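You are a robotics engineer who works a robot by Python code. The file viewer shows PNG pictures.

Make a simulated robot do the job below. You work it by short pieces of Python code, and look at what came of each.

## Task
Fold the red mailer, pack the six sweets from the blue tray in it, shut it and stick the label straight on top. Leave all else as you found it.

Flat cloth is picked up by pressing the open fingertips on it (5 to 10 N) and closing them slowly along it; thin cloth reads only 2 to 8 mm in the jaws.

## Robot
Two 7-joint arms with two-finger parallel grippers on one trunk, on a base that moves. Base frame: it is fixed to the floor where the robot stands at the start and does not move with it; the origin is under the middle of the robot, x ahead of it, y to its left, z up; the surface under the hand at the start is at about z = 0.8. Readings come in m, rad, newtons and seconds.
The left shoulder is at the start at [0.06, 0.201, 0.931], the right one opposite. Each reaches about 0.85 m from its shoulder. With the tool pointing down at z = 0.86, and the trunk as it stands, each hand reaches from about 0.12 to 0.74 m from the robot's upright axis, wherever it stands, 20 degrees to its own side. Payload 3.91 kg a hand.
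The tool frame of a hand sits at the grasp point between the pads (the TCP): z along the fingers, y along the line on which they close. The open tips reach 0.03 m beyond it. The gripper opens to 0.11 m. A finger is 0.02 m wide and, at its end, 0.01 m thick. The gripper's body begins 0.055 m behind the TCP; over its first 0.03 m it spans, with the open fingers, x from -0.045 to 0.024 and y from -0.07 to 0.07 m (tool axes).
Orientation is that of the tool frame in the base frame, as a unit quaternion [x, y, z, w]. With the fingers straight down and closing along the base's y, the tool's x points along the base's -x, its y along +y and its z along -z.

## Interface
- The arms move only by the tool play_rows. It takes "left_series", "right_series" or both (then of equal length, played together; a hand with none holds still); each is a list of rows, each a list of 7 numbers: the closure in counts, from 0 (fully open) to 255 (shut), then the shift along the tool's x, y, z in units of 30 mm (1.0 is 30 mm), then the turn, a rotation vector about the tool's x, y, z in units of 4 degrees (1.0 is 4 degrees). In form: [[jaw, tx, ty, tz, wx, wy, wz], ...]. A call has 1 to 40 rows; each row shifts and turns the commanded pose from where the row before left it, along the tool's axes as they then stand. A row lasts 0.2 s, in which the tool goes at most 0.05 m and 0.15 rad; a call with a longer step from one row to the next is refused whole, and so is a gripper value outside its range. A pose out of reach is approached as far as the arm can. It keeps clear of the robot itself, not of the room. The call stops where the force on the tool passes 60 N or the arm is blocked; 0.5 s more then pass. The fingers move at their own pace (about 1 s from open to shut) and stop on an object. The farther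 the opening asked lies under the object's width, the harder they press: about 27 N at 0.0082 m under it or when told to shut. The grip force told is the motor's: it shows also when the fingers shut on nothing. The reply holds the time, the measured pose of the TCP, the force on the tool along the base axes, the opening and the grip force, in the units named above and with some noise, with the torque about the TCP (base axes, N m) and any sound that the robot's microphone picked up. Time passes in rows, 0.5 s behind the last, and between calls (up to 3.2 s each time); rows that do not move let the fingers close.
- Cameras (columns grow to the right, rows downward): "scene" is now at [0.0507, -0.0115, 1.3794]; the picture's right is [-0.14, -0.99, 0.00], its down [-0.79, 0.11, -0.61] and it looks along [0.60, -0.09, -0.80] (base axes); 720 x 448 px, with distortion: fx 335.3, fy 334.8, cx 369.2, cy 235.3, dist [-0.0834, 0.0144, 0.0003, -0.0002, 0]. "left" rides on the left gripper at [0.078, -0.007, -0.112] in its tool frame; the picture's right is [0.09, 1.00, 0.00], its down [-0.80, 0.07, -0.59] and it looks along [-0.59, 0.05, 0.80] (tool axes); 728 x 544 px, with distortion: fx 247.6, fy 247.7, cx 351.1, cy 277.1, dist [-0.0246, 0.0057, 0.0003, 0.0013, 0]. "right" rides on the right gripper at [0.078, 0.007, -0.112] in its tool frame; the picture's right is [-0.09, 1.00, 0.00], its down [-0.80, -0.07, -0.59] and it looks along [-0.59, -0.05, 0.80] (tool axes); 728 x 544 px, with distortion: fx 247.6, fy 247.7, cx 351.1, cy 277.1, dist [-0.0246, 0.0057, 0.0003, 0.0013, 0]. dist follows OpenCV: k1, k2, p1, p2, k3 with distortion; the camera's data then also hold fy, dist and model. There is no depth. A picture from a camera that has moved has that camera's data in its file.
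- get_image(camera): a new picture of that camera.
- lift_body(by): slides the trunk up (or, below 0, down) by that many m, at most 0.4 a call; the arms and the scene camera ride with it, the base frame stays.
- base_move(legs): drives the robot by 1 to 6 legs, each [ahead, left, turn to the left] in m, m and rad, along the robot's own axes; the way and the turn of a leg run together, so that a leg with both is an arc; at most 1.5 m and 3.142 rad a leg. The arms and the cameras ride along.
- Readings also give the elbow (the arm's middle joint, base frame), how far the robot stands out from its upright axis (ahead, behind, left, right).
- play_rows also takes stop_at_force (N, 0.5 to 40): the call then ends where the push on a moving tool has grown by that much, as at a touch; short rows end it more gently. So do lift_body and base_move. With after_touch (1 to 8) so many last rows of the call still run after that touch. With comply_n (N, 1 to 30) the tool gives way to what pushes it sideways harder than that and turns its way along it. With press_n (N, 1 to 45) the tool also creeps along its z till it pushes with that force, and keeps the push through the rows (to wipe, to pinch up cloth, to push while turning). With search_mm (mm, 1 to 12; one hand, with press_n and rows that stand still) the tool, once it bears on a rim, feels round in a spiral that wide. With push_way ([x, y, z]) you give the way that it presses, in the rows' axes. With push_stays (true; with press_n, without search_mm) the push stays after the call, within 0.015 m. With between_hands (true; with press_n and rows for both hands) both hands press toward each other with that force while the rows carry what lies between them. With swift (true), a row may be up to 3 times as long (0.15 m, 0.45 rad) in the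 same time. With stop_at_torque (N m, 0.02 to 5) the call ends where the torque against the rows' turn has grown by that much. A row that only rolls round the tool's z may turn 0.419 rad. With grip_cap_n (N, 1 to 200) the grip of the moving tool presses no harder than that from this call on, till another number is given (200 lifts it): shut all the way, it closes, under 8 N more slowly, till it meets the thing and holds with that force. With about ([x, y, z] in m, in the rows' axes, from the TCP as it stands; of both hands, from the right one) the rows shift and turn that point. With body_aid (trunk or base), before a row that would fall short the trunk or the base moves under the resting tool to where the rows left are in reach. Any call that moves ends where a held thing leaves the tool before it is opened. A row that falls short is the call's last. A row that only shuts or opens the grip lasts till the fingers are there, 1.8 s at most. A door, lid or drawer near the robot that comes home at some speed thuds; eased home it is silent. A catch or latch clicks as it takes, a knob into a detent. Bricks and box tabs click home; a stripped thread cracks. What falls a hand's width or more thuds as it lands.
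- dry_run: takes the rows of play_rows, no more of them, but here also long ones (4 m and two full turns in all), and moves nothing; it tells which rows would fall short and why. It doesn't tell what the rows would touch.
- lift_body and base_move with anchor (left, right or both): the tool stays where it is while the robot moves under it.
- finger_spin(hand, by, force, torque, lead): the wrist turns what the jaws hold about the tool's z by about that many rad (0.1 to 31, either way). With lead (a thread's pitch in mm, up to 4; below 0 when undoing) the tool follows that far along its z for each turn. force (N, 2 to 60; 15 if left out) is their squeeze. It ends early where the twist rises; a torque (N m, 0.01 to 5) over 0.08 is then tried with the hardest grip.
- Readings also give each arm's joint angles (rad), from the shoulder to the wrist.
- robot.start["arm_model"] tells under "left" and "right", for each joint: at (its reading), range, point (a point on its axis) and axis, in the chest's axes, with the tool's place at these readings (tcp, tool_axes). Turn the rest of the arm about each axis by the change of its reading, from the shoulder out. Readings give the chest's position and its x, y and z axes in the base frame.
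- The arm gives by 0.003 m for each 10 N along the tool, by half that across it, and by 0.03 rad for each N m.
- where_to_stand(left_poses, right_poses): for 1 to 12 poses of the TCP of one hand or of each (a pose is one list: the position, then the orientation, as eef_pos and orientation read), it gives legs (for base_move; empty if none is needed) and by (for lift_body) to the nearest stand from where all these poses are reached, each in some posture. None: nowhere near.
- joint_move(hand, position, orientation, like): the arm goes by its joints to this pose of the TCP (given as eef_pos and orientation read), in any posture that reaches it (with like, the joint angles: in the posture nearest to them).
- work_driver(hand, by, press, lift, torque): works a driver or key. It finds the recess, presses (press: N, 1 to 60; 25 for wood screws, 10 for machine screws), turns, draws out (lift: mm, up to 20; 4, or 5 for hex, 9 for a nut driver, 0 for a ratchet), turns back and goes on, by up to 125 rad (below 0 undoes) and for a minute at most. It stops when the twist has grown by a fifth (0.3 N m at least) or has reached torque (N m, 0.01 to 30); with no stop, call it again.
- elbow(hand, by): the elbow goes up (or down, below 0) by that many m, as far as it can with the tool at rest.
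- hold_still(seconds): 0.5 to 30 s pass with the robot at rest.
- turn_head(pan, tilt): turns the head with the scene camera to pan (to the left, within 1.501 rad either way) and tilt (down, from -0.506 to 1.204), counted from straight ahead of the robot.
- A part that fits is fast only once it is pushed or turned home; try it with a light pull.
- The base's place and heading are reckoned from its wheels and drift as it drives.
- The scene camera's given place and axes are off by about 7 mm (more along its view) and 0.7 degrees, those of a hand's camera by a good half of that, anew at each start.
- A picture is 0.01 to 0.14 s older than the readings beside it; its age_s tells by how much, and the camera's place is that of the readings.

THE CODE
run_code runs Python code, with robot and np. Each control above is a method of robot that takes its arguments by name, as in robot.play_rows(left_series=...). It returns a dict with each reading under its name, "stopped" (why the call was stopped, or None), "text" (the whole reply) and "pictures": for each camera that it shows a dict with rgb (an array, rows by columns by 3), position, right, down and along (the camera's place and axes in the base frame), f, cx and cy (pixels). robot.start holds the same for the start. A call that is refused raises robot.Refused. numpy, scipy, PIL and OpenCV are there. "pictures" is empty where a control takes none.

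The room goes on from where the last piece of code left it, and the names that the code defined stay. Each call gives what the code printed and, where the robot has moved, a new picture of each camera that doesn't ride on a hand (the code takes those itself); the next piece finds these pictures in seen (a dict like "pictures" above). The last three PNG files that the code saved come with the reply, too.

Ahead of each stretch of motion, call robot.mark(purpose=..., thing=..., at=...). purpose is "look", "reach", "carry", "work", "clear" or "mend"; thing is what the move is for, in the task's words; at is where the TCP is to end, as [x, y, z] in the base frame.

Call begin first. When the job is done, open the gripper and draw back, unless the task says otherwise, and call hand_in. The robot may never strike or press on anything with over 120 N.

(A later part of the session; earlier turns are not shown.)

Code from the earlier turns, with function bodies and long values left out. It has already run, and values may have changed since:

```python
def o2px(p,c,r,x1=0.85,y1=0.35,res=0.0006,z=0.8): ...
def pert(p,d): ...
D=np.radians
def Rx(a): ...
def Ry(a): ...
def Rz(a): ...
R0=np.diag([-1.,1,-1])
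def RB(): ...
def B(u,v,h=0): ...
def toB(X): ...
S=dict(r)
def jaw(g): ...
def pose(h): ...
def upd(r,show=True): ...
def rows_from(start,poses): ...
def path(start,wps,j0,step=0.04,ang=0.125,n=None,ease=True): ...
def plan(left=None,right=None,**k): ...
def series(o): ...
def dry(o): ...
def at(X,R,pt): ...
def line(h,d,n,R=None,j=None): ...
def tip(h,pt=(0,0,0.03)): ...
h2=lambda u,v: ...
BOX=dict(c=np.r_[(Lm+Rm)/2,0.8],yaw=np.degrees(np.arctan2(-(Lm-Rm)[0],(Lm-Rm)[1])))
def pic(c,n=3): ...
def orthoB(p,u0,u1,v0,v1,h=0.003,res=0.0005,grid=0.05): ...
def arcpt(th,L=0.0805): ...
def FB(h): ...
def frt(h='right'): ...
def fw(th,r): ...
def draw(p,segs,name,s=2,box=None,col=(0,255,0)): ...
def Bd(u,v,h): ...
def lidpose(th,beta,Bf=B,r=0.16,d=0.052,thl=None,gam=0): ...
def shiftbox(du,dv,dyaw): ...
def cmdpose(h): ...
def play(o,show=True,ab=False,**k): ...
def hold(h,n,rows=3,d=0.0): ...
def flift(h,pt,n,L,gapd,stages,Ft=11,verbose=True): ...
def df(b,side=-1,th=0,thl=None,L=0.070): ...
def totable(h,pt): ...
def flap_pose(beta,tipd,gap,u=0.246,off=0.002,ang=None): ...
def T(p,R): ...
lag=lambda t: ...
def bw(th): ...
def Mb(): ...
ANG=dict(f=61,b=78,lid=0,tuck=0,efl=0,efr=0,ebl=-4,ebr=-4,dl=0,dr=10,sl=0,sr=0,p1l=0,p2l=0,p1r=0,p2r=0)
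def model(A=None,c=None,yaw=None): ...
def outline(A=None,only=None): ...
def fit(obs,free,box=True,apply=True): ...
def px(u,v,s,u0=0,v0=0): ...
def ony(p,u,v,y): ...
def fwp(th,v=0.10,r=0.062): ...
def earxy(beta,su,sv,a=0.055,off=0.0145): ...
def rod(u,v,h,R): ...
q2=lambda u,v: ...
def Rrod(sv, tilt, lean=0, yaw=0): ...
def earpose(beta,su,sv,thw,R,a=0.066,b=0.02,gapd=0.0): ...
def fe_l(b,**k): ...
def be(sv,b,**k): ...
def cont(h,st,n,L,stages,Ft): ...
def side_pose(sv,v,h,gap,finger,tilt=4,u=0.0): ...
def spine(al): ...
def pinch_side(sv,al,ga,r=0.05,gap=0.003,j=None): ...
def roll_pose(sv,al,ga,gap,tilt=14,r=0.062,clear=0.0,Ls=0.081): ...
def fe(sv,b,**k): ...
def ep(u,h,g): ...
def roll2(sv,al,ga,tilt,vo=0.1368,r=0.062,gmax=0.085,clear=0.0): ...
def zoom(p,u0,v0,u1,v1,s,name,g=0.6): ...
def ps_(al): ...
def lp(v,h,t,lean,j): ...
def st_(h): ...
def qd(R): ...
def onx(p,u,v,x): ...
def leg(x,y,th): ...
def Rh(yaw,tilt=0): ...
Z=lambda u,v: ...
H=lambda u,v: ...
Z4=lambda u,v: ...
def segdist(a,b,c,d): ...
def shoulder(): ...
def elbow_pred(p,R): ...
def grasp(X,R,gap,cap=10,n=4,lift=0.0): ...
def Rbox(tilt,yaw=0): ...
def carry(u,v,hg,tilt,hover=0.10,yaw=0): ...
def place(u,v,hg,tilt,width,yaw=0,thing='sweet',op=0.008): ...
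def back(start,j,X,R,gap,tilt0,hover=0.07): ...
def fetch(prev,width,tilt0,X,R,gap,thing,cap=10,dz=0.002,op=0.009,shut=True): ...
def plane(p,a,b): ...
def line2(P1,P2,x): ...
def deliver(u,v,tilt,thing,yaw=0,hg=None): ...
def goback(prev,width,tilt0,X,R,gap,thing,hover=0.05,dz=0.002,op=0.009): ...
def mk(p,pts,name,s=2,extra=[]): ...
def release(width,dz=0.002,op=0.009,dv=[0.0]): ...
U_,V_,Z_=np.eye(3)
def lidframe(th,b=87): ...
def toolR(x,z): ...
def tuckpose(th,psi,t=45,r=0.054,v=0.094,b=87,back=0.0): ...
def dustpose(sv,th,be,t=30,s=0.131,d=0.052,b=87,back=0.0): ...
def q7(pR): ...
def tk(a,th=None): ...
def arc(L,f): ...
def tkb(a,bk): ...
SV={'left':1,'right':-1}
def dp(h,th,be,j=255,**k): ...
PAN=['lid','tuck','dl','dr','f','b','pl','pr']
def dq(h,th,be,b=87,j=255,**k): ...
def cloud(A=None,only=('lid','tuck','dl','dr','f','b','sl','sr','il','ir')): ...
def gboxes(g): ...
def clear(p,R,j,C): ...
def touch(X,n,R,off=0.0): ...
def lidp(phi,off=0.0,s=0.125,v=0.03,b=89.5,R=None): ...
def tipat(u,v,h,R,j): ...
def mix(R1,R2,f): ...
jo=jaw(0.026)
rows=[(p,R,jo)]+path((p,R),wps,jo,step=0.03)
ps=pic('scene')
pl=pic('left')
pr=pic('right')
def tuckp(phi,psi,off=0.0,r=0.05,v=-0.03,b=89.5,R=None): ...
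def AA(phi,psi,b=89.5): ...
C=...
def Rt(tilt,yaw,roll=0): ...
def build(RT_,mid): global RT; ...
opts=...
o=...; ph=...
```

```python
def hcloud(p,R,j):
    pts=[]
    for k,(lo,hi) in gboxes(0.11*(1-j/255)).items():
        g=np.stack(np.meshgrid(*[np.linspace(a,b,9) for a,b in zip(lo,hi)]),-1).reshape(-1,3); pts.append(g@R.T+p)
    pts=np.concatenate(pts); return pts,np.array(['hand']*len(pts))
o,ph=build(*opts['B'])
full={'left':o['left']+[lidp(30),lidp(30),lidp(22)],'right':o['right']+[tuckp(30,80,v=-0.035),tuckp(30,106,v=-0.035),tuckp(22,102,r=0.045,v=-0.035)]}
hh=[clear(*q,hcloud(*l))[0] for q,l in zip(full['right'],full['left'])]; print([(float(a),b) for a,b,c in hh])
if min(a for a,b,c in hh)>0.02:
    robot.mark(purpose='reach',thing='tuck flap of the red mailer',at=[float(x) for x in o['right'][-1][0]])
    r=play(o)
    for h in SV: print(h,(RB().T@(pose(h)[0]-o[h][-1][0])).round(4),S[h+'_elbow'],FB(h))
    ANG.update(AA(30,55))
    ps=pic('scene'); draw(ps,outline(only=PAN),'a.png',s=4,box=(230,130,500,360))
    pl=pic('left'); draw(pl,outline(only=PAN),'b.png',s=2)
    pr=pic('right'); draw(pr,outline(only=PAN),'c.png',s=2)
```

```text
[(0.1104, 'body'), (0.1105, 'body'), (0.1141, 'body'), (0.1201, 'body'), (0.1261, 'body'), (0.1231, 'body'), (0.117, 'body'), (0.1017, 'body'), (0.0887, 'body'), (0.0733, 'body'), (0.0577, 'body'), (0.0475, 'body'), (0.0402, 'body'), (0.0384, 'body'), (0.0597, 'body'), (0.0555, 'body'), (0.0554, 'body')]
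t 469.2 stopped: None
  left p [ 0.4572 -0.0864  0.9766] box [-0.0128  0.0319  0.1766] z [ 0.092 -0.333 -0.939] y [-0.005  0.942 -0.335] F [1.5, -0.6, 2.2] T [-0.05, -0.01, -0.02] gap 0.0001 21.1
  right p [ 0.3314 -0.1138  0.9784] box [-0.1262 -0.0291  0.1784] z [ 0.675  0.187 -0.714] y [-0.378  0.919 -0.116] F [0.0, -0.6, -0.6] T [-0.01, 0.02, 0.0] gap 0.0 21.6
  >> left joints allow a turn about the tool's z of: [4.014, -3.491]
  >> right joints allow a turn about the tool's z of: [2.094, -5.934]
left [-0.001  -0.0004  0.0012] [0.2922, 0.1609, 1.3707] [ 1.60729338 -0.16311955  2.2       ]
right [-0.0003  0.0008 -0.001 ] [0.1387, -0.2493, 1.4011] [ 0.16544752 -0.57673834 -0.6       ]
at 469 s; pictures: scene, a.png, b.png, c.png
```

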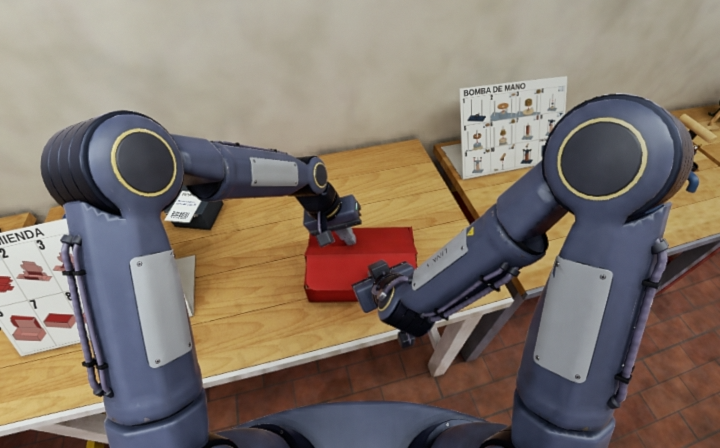

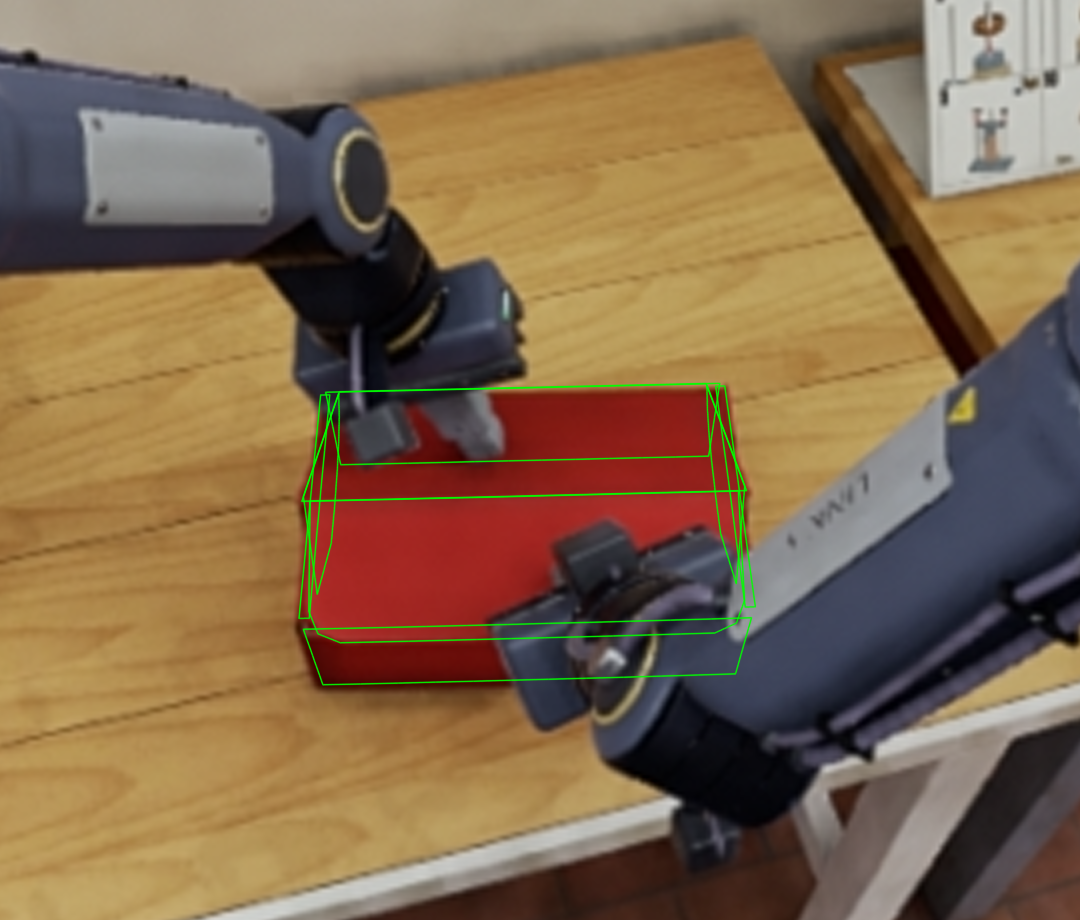

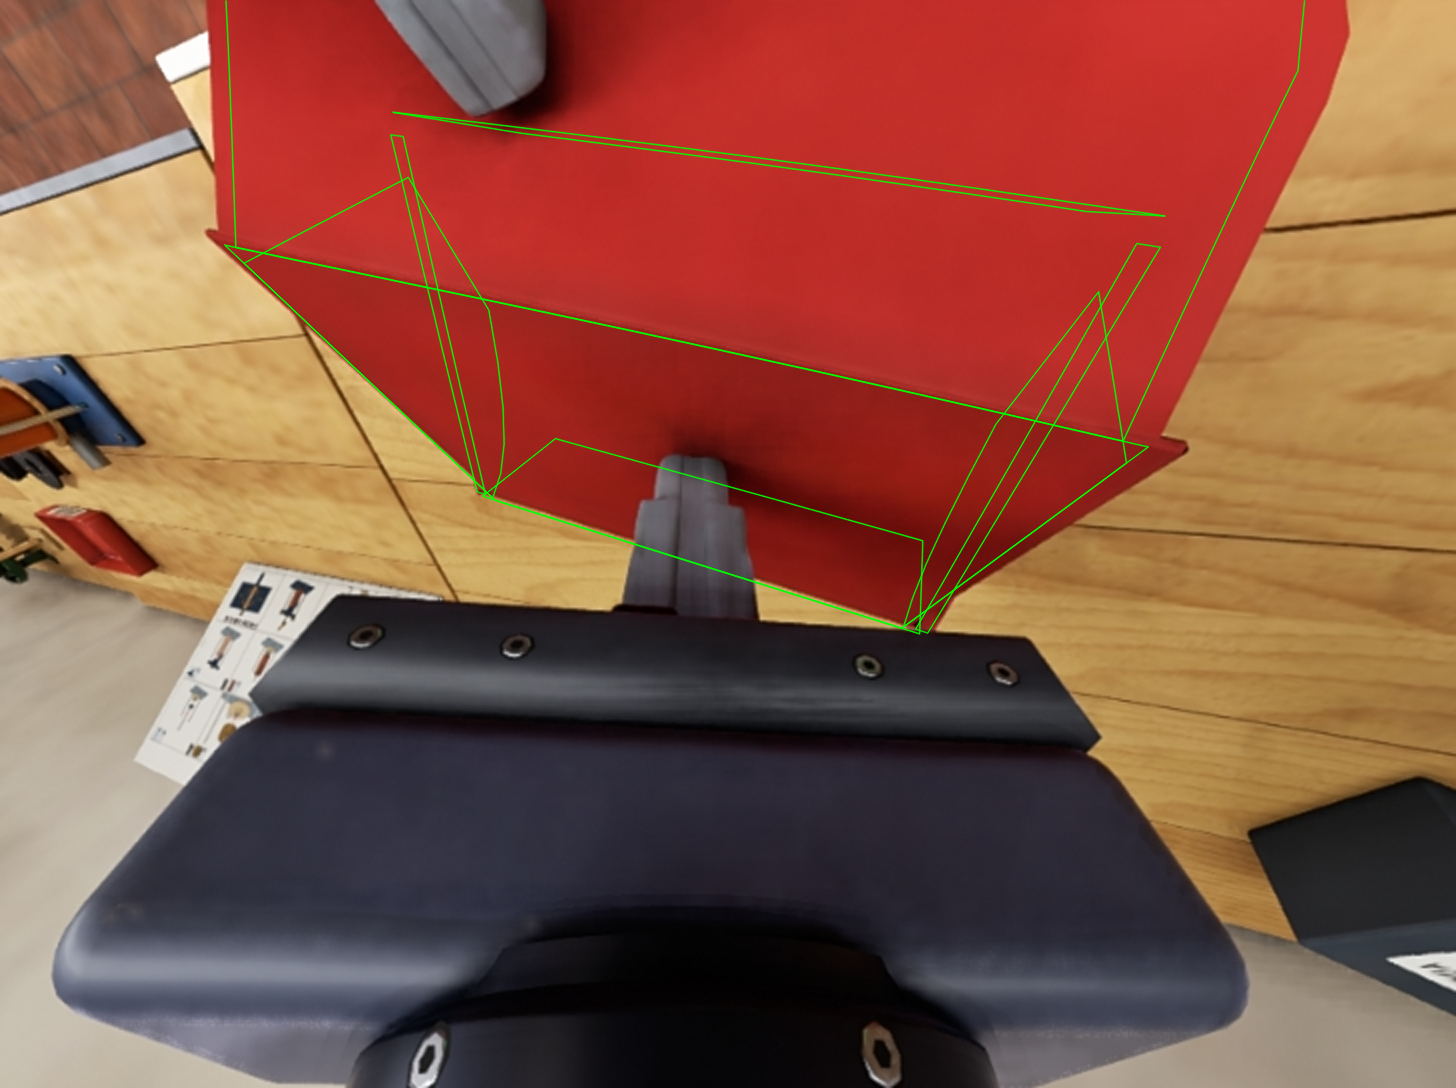

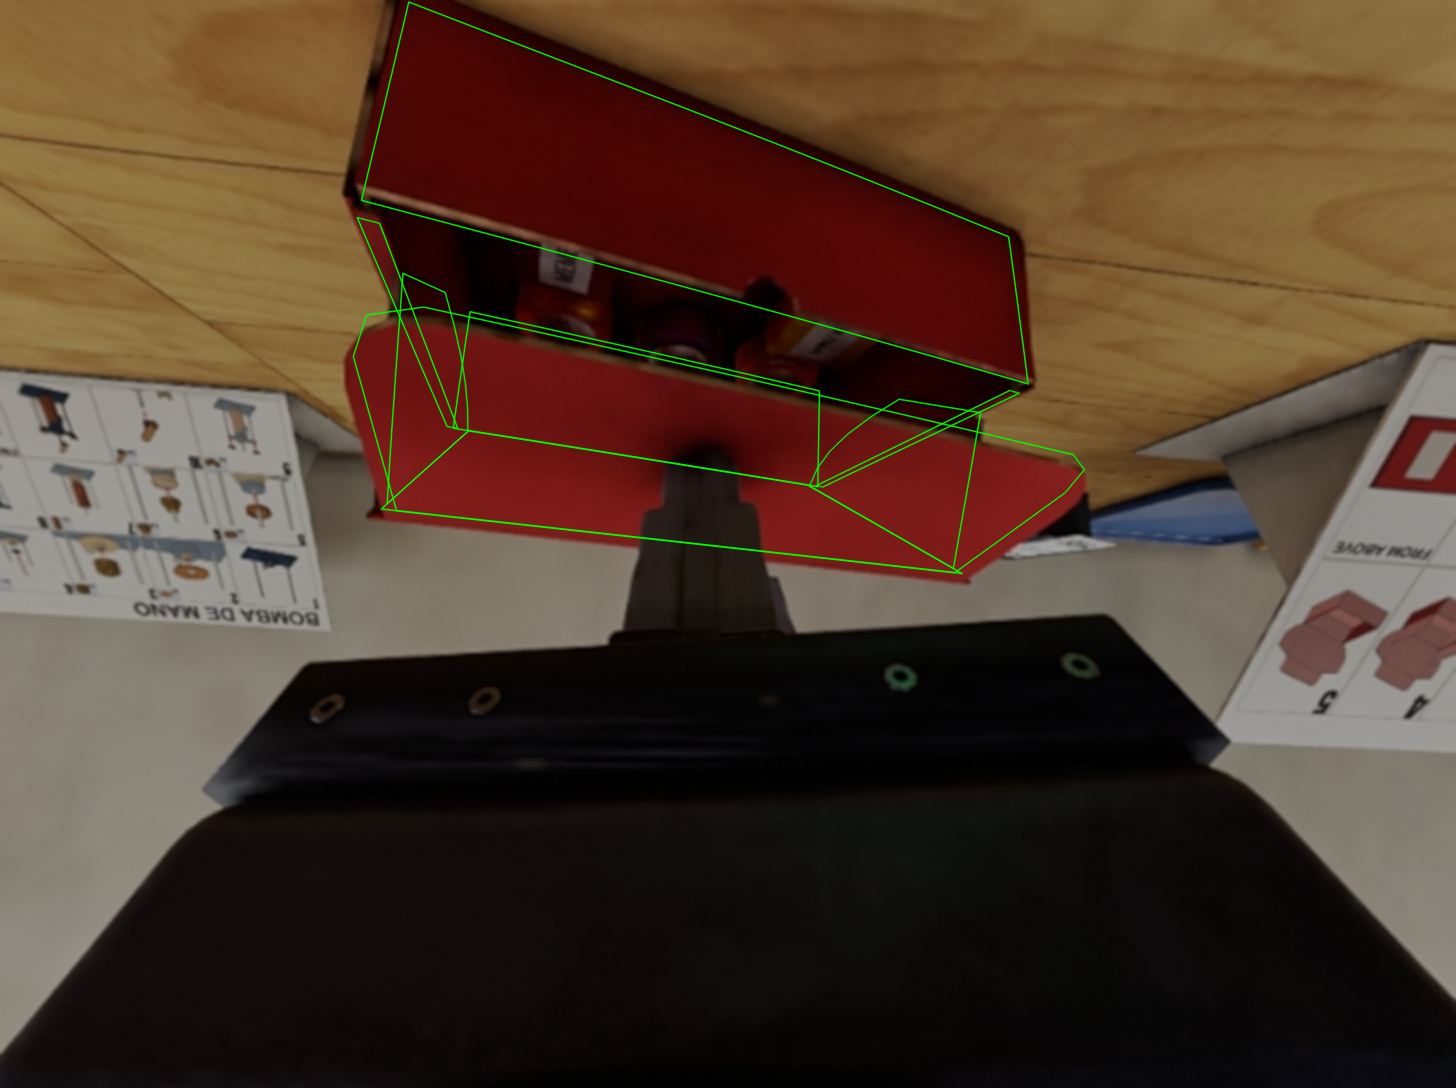

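```python
shiftbox(-0.001,0,0.2)
CA=np.array([-0.008,-0.008,0.028]); CORN=np.array([[a,b,0.028] for a in (-.008,.008) for b in (-.008,.008)])
def tuckq(phi,psi,off=0.0,r=0.046,v=-0.03,b=89.5):
    H,es,en=lidframe(180-phi,b); er=np.cos(D(psi))*es+np.sin(D(psi))*en; nn=np.sin(D(psi))*es-np.cos(D(psi))*en
    nl=RT.T@(RB()@nn); ex=(CA@nl)-(CORN@nl).min()
    X=H+0.168*es+r*er+v*V_+(0.00125+0.002+off+ex)*nn
    return at(B(*X),RT,CA),RT,255
rr=[tuckq(30,55,0.002,r=0.044)]+[tuckq(30,a) for a in (58,65,73,81,89,96,102,106)]
pL,RL=cmdpose('left'); tgt=lidp(29.5,s=0.122)
ll=[(pL+(tgt[0]-pL)*min(1,(i+1)/4),tgt[1],255) for i in range(len(rr))]
o={'left':ll,'right':rr}; dry(o)
for q in rr: print(toB(q[0]+q[1][:,2]*0.03).round(3))
robot.mark(purpose='work',thing='tuck flap of the red mailer',at=[float(x) for x in rr[-1][0]])
r=play(o,ab=True)
for h in SV: print(h,(RB().T@(pose(h)[0]-o[h][-1][0])).round(4),S[h+'_elbow'],FB(h))
ANG.update(AA(30,106))
ps=pic('scene'); draw(ps,outline(only=PAN),'a.png',s=4,box=(230,130,500,360))
pl=pic('left'); draw(pl,outline(only=PAN),'b.png',s=2)
pr=pic('right'); draw(pr,outline(only=PAN),'c.png',s=2)
```

```text
{'c': array([ 0.45979631, -0.12030964,  0.8       ]), 'yaw': np.float64(-15.806467819493822)}
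every row is in reach
[-0.11  -0.025  0.149]
[-0.11  -0.025  0.144]
[-0.107 -0.025  0.137]
[-0.102 -0.025  0.13 ]
[-0.097 -0.025  0.124]
[-0.092 -0.025  0.12 ]
[-0.087 -0.025  0.117]
[-0.083 -0.025  0.115]
[-0.08  -0.025  0.114]
t 471.3 stopped: None
  left p [ 0.4571 -0.0843  0.9738] box [-0.0124  0.0339  0.1738] z [ 0.089 -0.341 -0.936] y [-0.009  0.939 -0.343] F [0.0, -1.2, -0.8] T [0.01, 0.0, -0.02] gap 0.0001 21.6
  right p [ 0.3552 -0.124   0.9363] box [-0.0996 -0.032   0.1363] z [ 0.682  0.177 -0.709] y [-0.371  0.92  -0.128] F [-1.1, 0.7, 2.1] T [0.0, -0.03, 0.01] gap 0.0 21.3
  >> left joints allow a turn about the tool's z of: [4.014, -3.491]
  >> right joints allow a turn about the tool's z of: [2.094, -5.934]
left [-0.      0.0016 -0.0007] [0.2967, 0.1625, 1.3684] [ 0.32686664 -1.1546247  -0.8       ]
right [ 0.0006 -0.0016  0.0009] [0.1837, -0.2558, 1.3615] [-1.24907818  0.37390332  2.1       ]
at 471 s; pictures: scene, a.png, b.png, c.png
```

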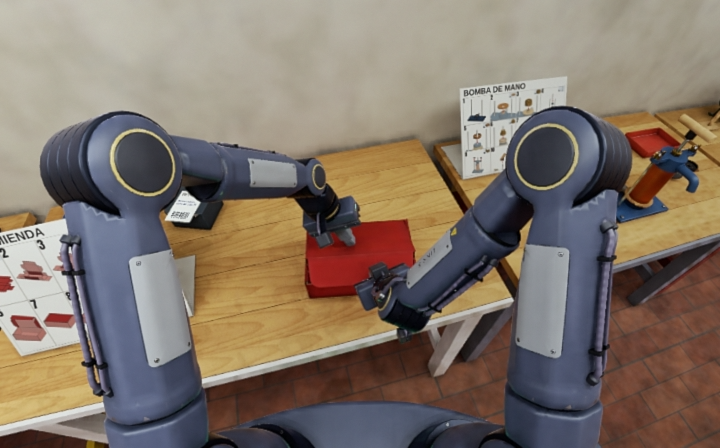

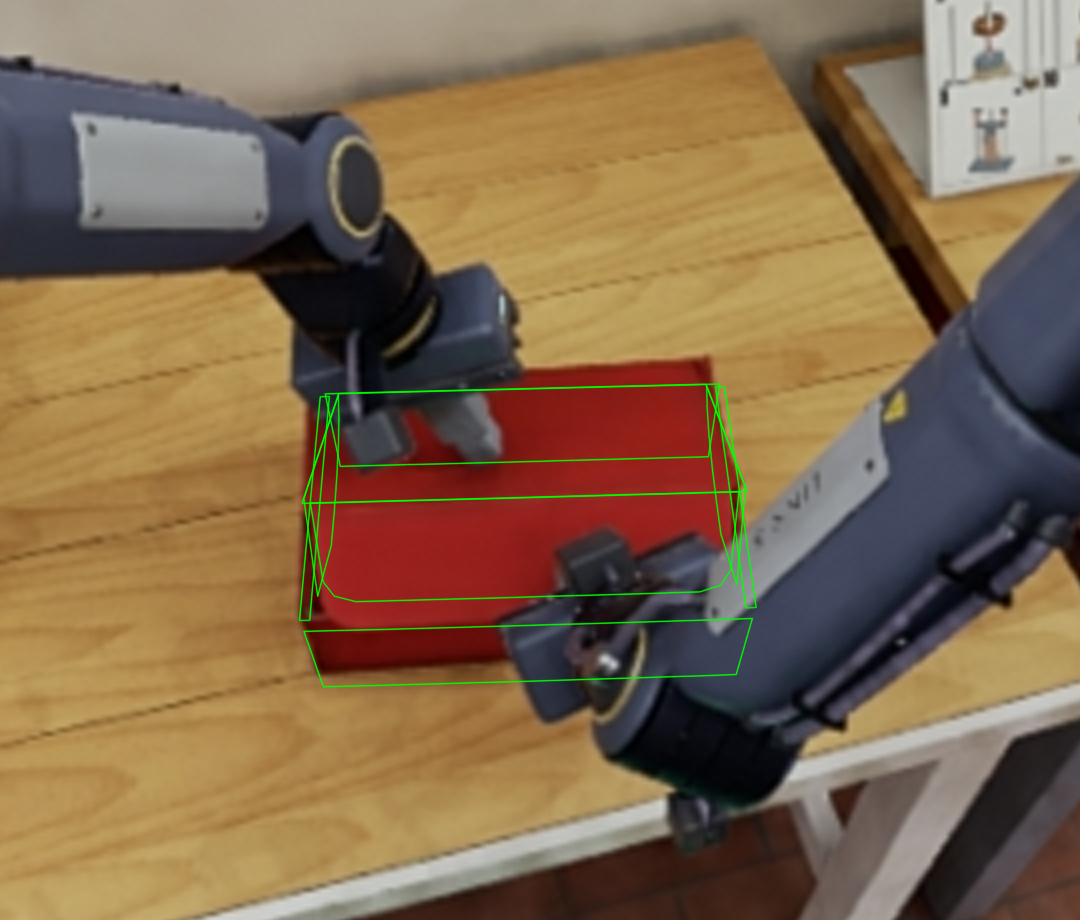

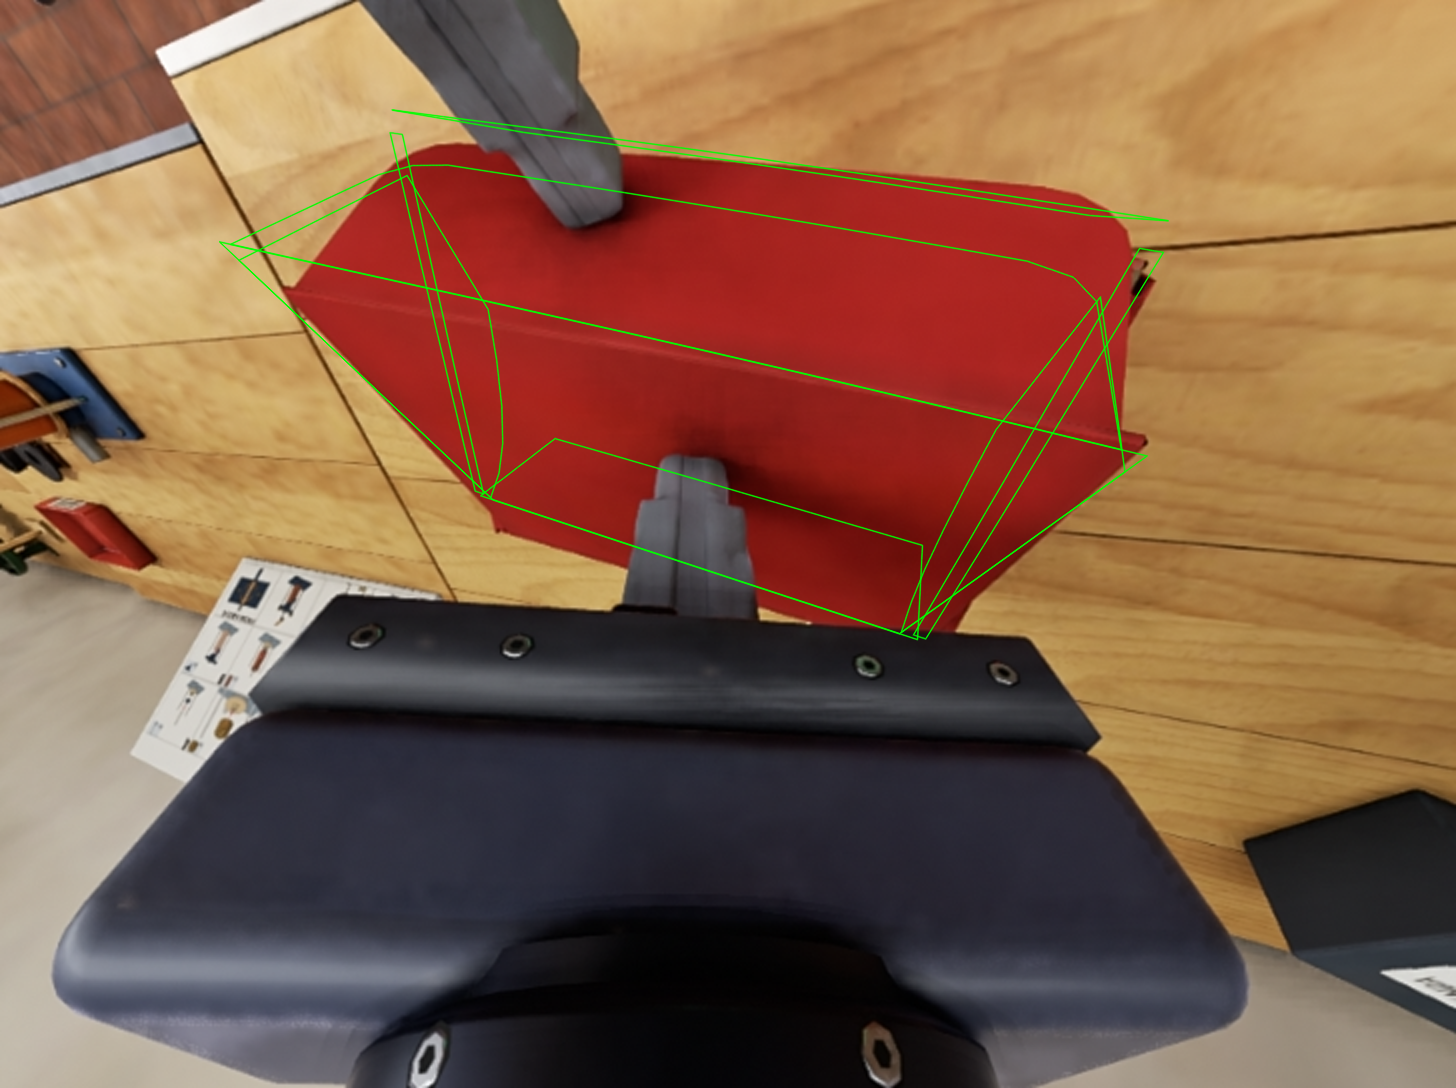

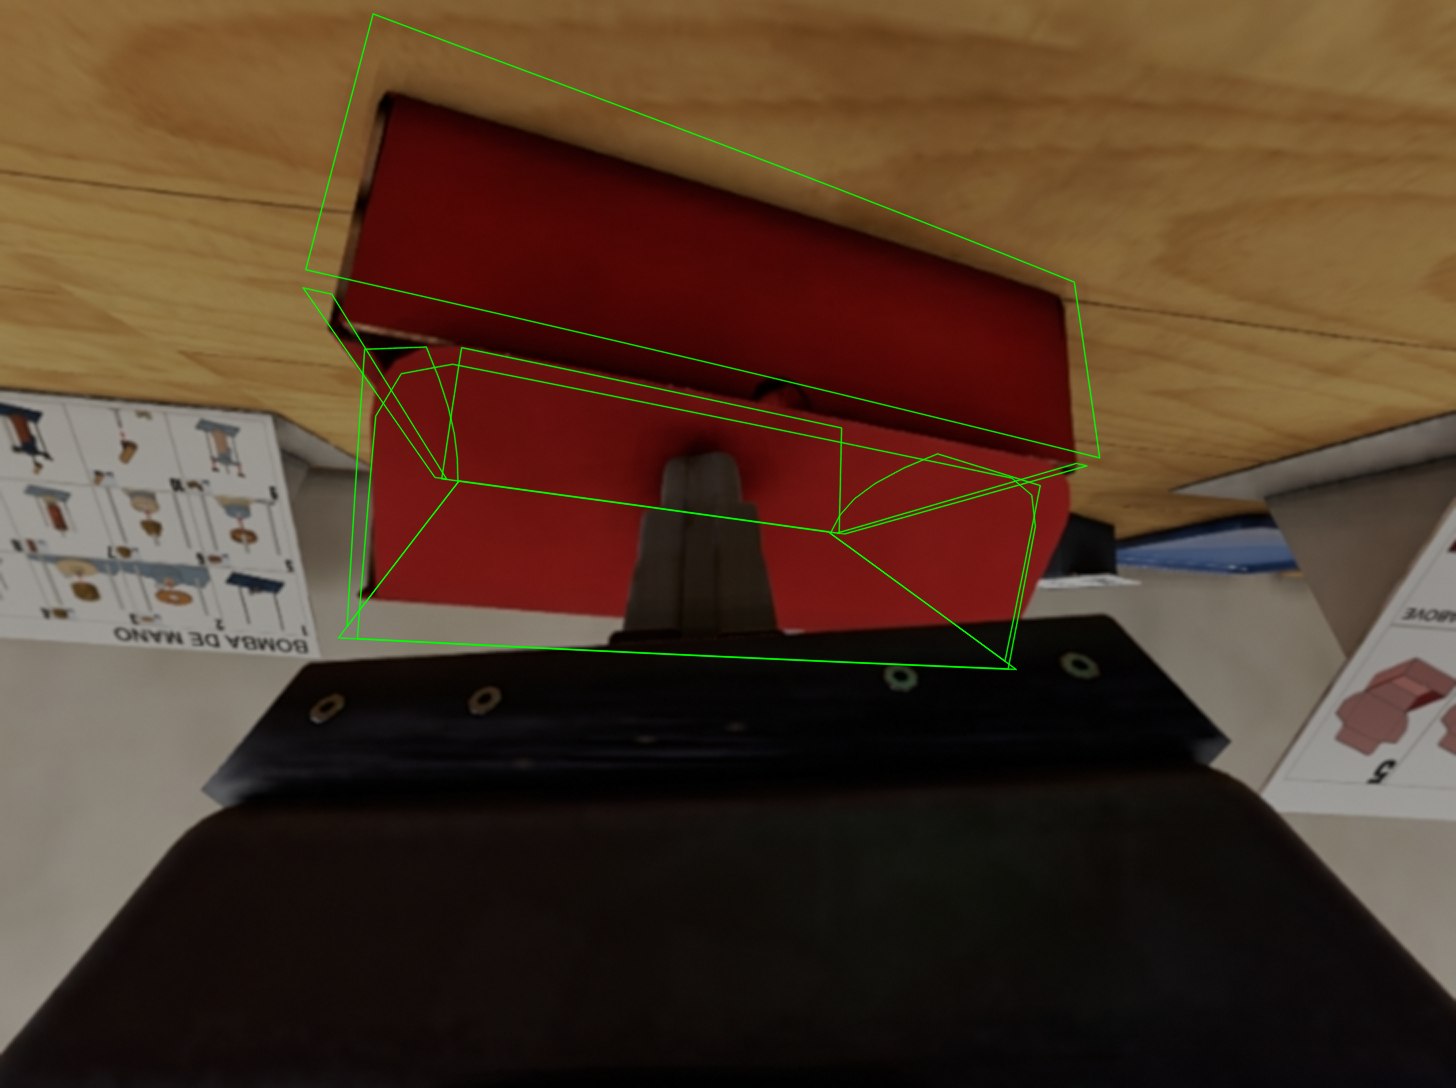

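```python
obs=[(pr,'f',0,*Z(390,99)),(pr,'f',3,*Z(1057,298)),(pr,'f',1,*Z(343,325)),(pr,'lid',1,*Z(366,593)),
     (pl,'lid',1,*Z(289,290)),(pl,'lid',2,*Z(1137,441)),(pl,'tuck',3,*Z(442,146)),(pl,'tuck',4,*Z(1042,189)),(pl,'f',2,*Z(1143,264)),(pl,'b',1,*Z(503,529)),
     (pr,'tuck',3,*Z(428,349)),
     (ps,'b',1,230+704/4-.375,130+359/4-.375),(ps,'f',3,230+325/4-.375,130+672/4-.375)]
fit(obs,['lid','tuck','b','f'])
print(BOX,'phi',180-ANG['b']-ANG['lid'])
draw(ps,outline(only=PAN),'a.png',s=4,box=(230,130,500,360)); draw(pl,outline(only=PAN),'b.png',s=2); draw(pr,outline(only=PAN),'c.png',s=2)
C=cloud()
for h in SV: print(h,toB(pose(h)[0]+0.03*pose(h)[1][:,2]).round(4),clear(*pose(h),255,C)[:2])
M=model(); print(toB(M['tuck'][3]),toB(M['tuck'][0]),toB(M['f'][1]))
```

```text
{'lid': np.float64(64.0), 'tuck': np.float64(85.8), 'b': np.float64(90.2), 'f': np.float64(87.9)} [ 1.5900e-02 -2.0000e-04  3.4324e+00] res [ 1.6  0.2 -1.1 -2.8 -1.   2.3 -0.1  3.6 -4.2  1.8 -5.3 -1.1  2.   0.5
  3.9 -1.4 -2.1 -2.  -1.5 -0.3  7.5 -2.9 -0.6 -0.1  0.2  0.8]
{'c': array([ 0.47565735, -0.12053343,  0.8       ]), 'yaw': np.float64(-12.374076344695933)} phi 25.82104674558031
left [-0.0238  0.0211  0.1457] [(np.float64(0.0007), 'tip+1', np.str_('lid')), (np.float64(0.0035), 'tip-1', np.str_('lid'))]
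right [-0.0962 -0.0251  0.115 ] [(np.float64(0.0012), 'tip-1', np.str_('tuck')), (np.float64(0.0031), 'tip+1', np.str_('tuck'))]
[-0.10403044 -0.1         0.08849874] [-0.06551514 -0.117       0.15517386] [-0.08897775 -0.1305      0.08194491]
at 471 s; pictures: a.png, b.png, c.png
```

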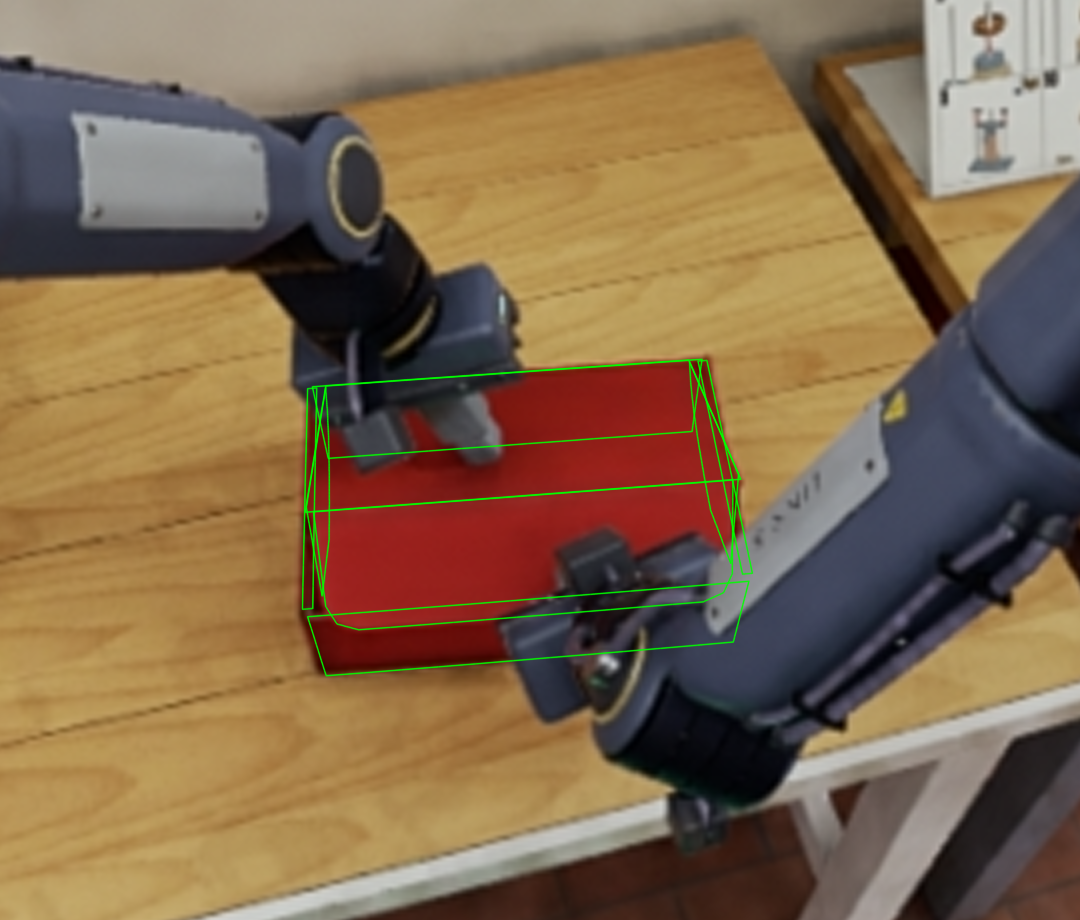

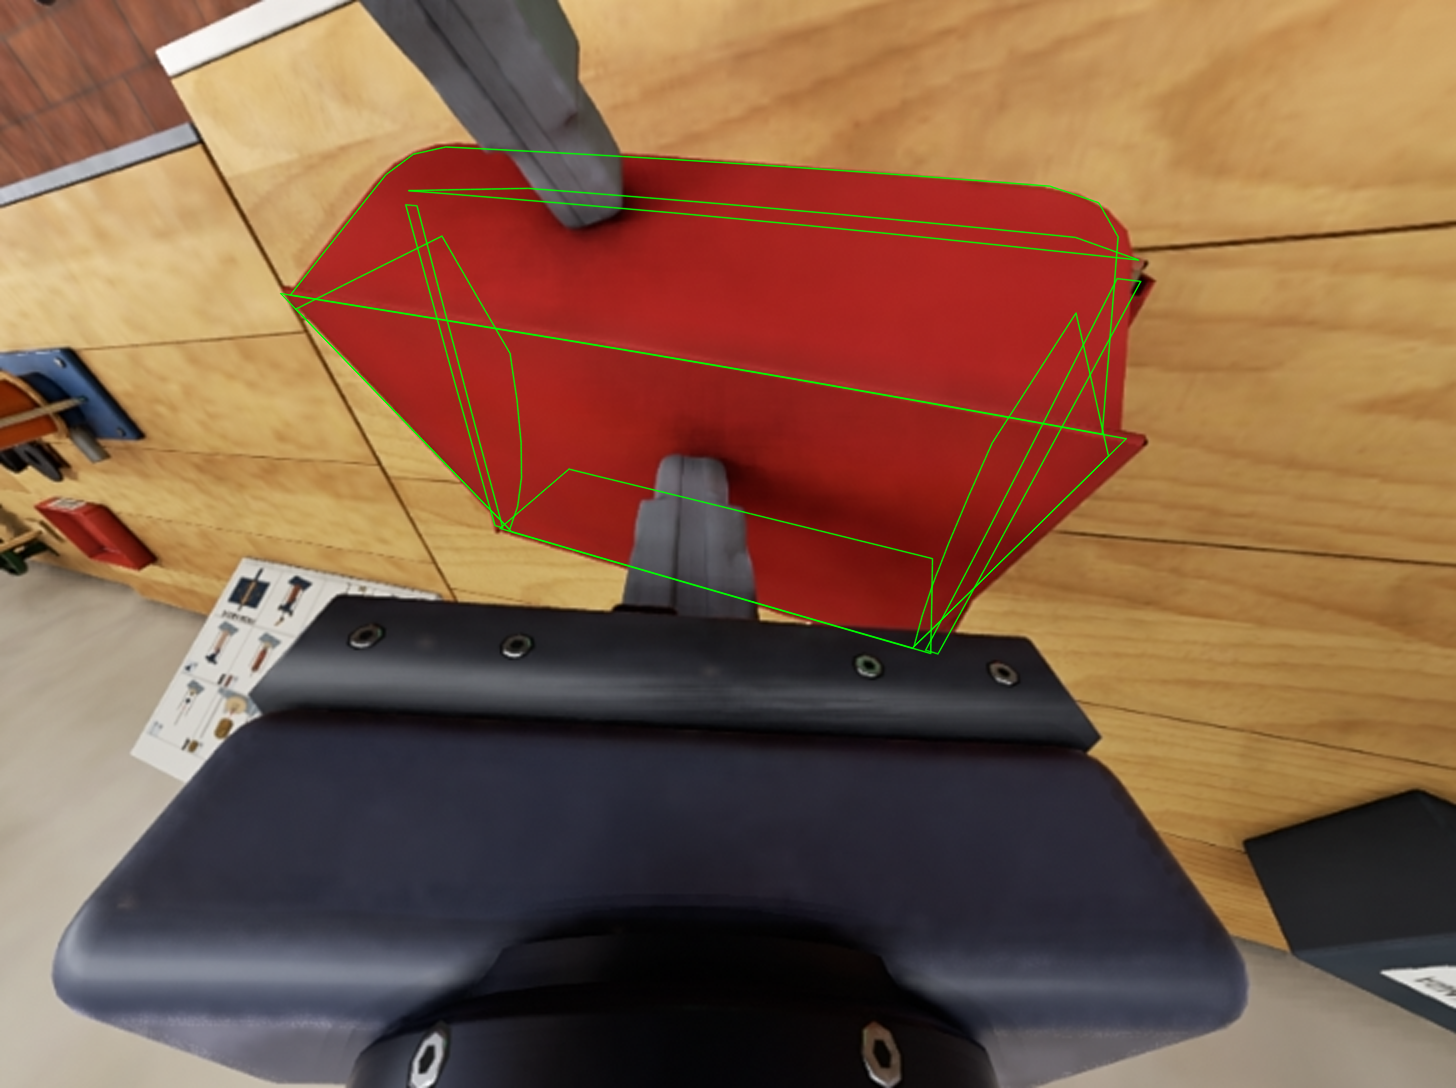

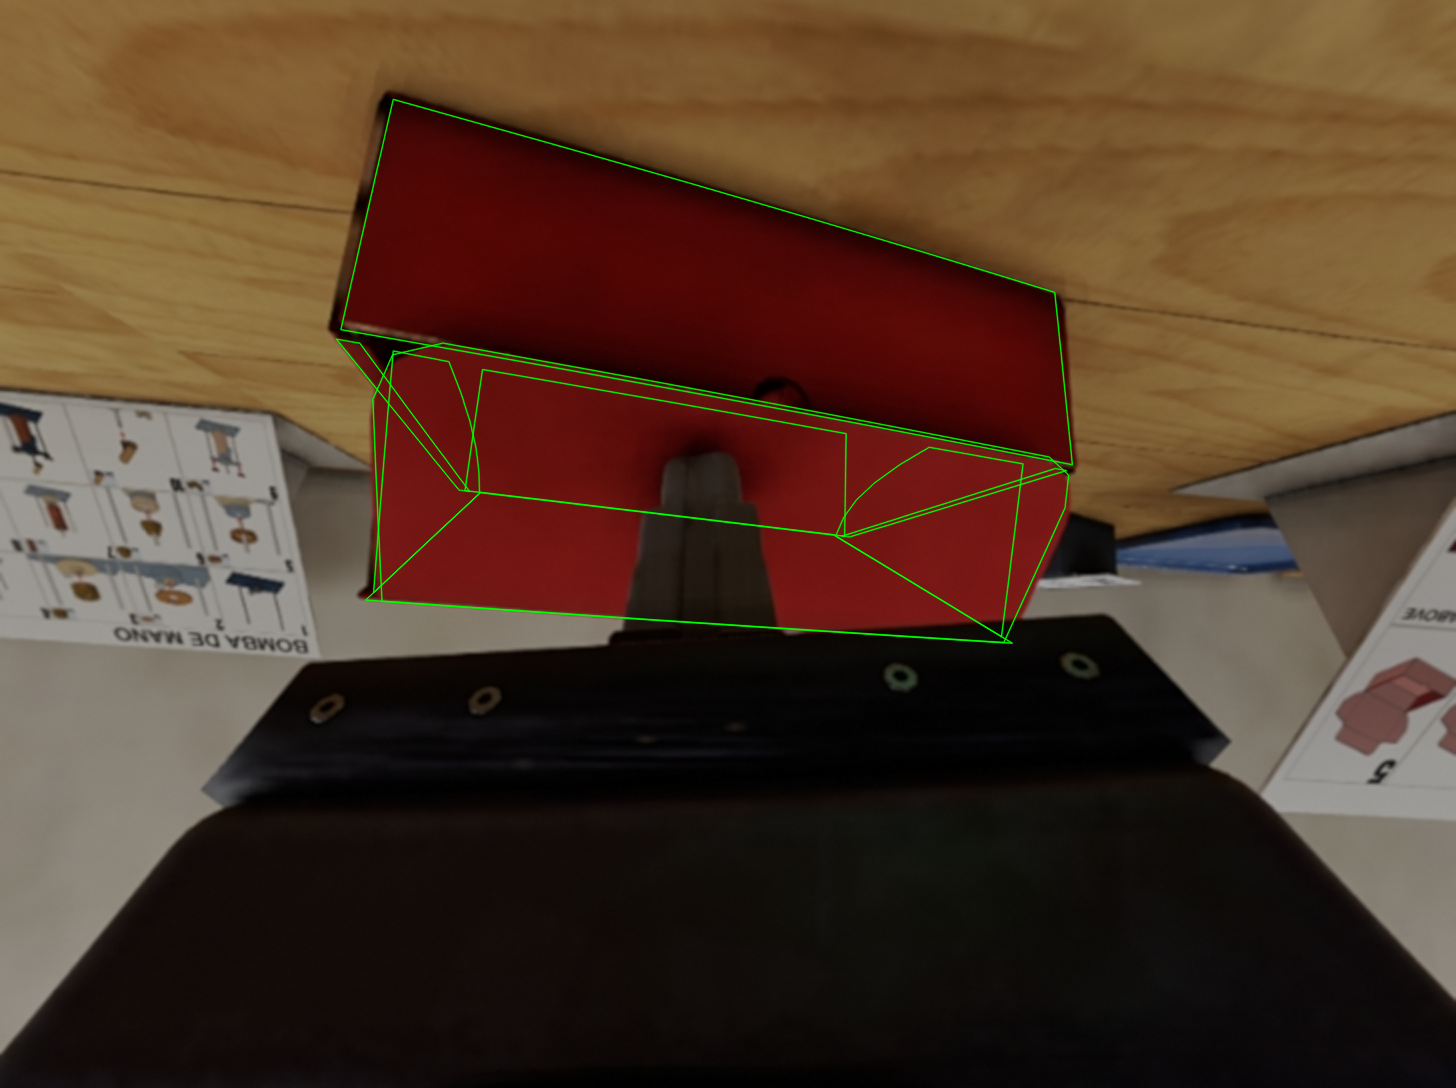

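```python
b0=90.2; pR,RT=pose('right'); pL,RLID=pose('left')
H,es,en=lidframe(180-25.8,b0); er=np.cos(D(85.8))*es+np.sin(D(85.8))*en
XA=toB(pR+RT@CA); r0=(XA-H-0.168*es)@er; v0=XA[1]; print(r0,v0)
dR=pR-tuckq(25.8,85.8,r=r0,v=v0,b=b0)[0]; print((RB().T@dR).round(4))
def tq(phi,psi,r,off=0.0): 
    q=tuckq(phi,psi,r=r,v=v0,b=b0,off=off); return q[0]+dR,q[1],255
LT=lidp(28.3,s=0.125,v=0.008,b=b0)
ll=[(pL+(LT[0]-pL)*f+[0,0,z],RLID,255) for f,z in ((0.4,0.002),(0.85,0.002),(1,0))]
rr=[(pR,RT,255),(pR,RT,255),tq(26.8,85.8,r0),tq(28.3,86.5,r0-0.001),tq(28.5,89,r0-0.003),tq(28.5,94,r0-0.004),tq(28.5,99,r0-0.0045),tq(28.5,104,r0-0.005),tq(28.5,107,r0-0.005)]
ll+= [ll[-1]]*(len(rr)-len(ll))
o={'left':ll,'right':rr}; r=dry(o)
print([toB(q[0]+q[1][:,2]*0.03).round(3) for q in rr], toB(LT[0]+0.03*RLID[:,2]))
print(clear(*rr[-1],hcloud(*ll[-1]))[0],clear(*rr[3],hcloud(*ll[-1]))[0])
if 'every row' in r['text']:
    robot.mark(purpose='work',thing='tuck flap of the red mailer',at=[float(x) for x in rr[-1][0]])
    r=play(o)
    for h in SV: print(h,(RB().T@(pose(h)[0]-o[h][-1][0])).round(4),S[h+'_elbow'],FB(h))
    ANG.update(AA(28.5,107,b0))
    ps=pic('scene'); draw(ps,outline(only=PAN),'a.png',s=4,box=(230,130,500,360))
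    pl=pic('left'); draw(pl,outline(only=PAN),'b.png',s=2)
    pr=pic('right'); draw(pr,outline(only=PAN),'c.png',s=2)
```

```text
0.03995484928451973 -0.030423542909299082
[-0.0015 -0.      0.0009]
every row is in reach
[array([-0.096, -0.025,  0.115]), array([-0.096, -0.025,  0.115]), array([-0.095, -0.025,  0.118]), array([-0.093, -0.025,  0.123]), array([-0.091, -0.025,  0.124]), array([-0.088, -0.025,  0.124]), array([-0.085, -0.025,  0.123]), array([-0.082, -0.025,  0.122]), array([-0.08 , -0.025,  0.121])] [-0.01506558 -0.00035914  0.14564041]
(np.float64(0.0335), 'body', np.str_('hand')) (np.float64(0.0411), 'body', np.str_('hand'))
t 473.4 stopped: None
  left p [ 0.4617 -0.1087  0.9747] box [-0.0162  0.0086  0.1747] z [ 0.073 -0.347 -0.935] y [ 0.046  0.938 -0.344] F [2.3, -0.4, 3.8] T [0.1, -0.03, -0.05] gap 0.0001 20.4
  right p [ 0.3702 -0.1262  0.9433] box [-0.1018 -0.0281  0.1433] z [ 0.686  0.138 -0.715] y [-0.319  0.939 -0.125] F [-4.6, 1.7, -0.3] T [0.0, 0.01, 0.06] gap 0.0 21.1
  >> left joints allow a turn about the tool's z of: [4.014, -3.316]
  >> right joints allow a turn about the tool's z of: [2.269, -5.76]
left [ 0.001  -0.0014  0.001 ] [0.2991, 0.1481, 1.3664] [2.33228684 0.1021671  3.8       ]
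right [-0.0011  0.0011  0.0006] [0.1768, -0.2558, 1.3689] [-4.85743774  0.6747582  -0.3       ]
at 473 s; pictures: scene, a.png, b.png, c.png
```

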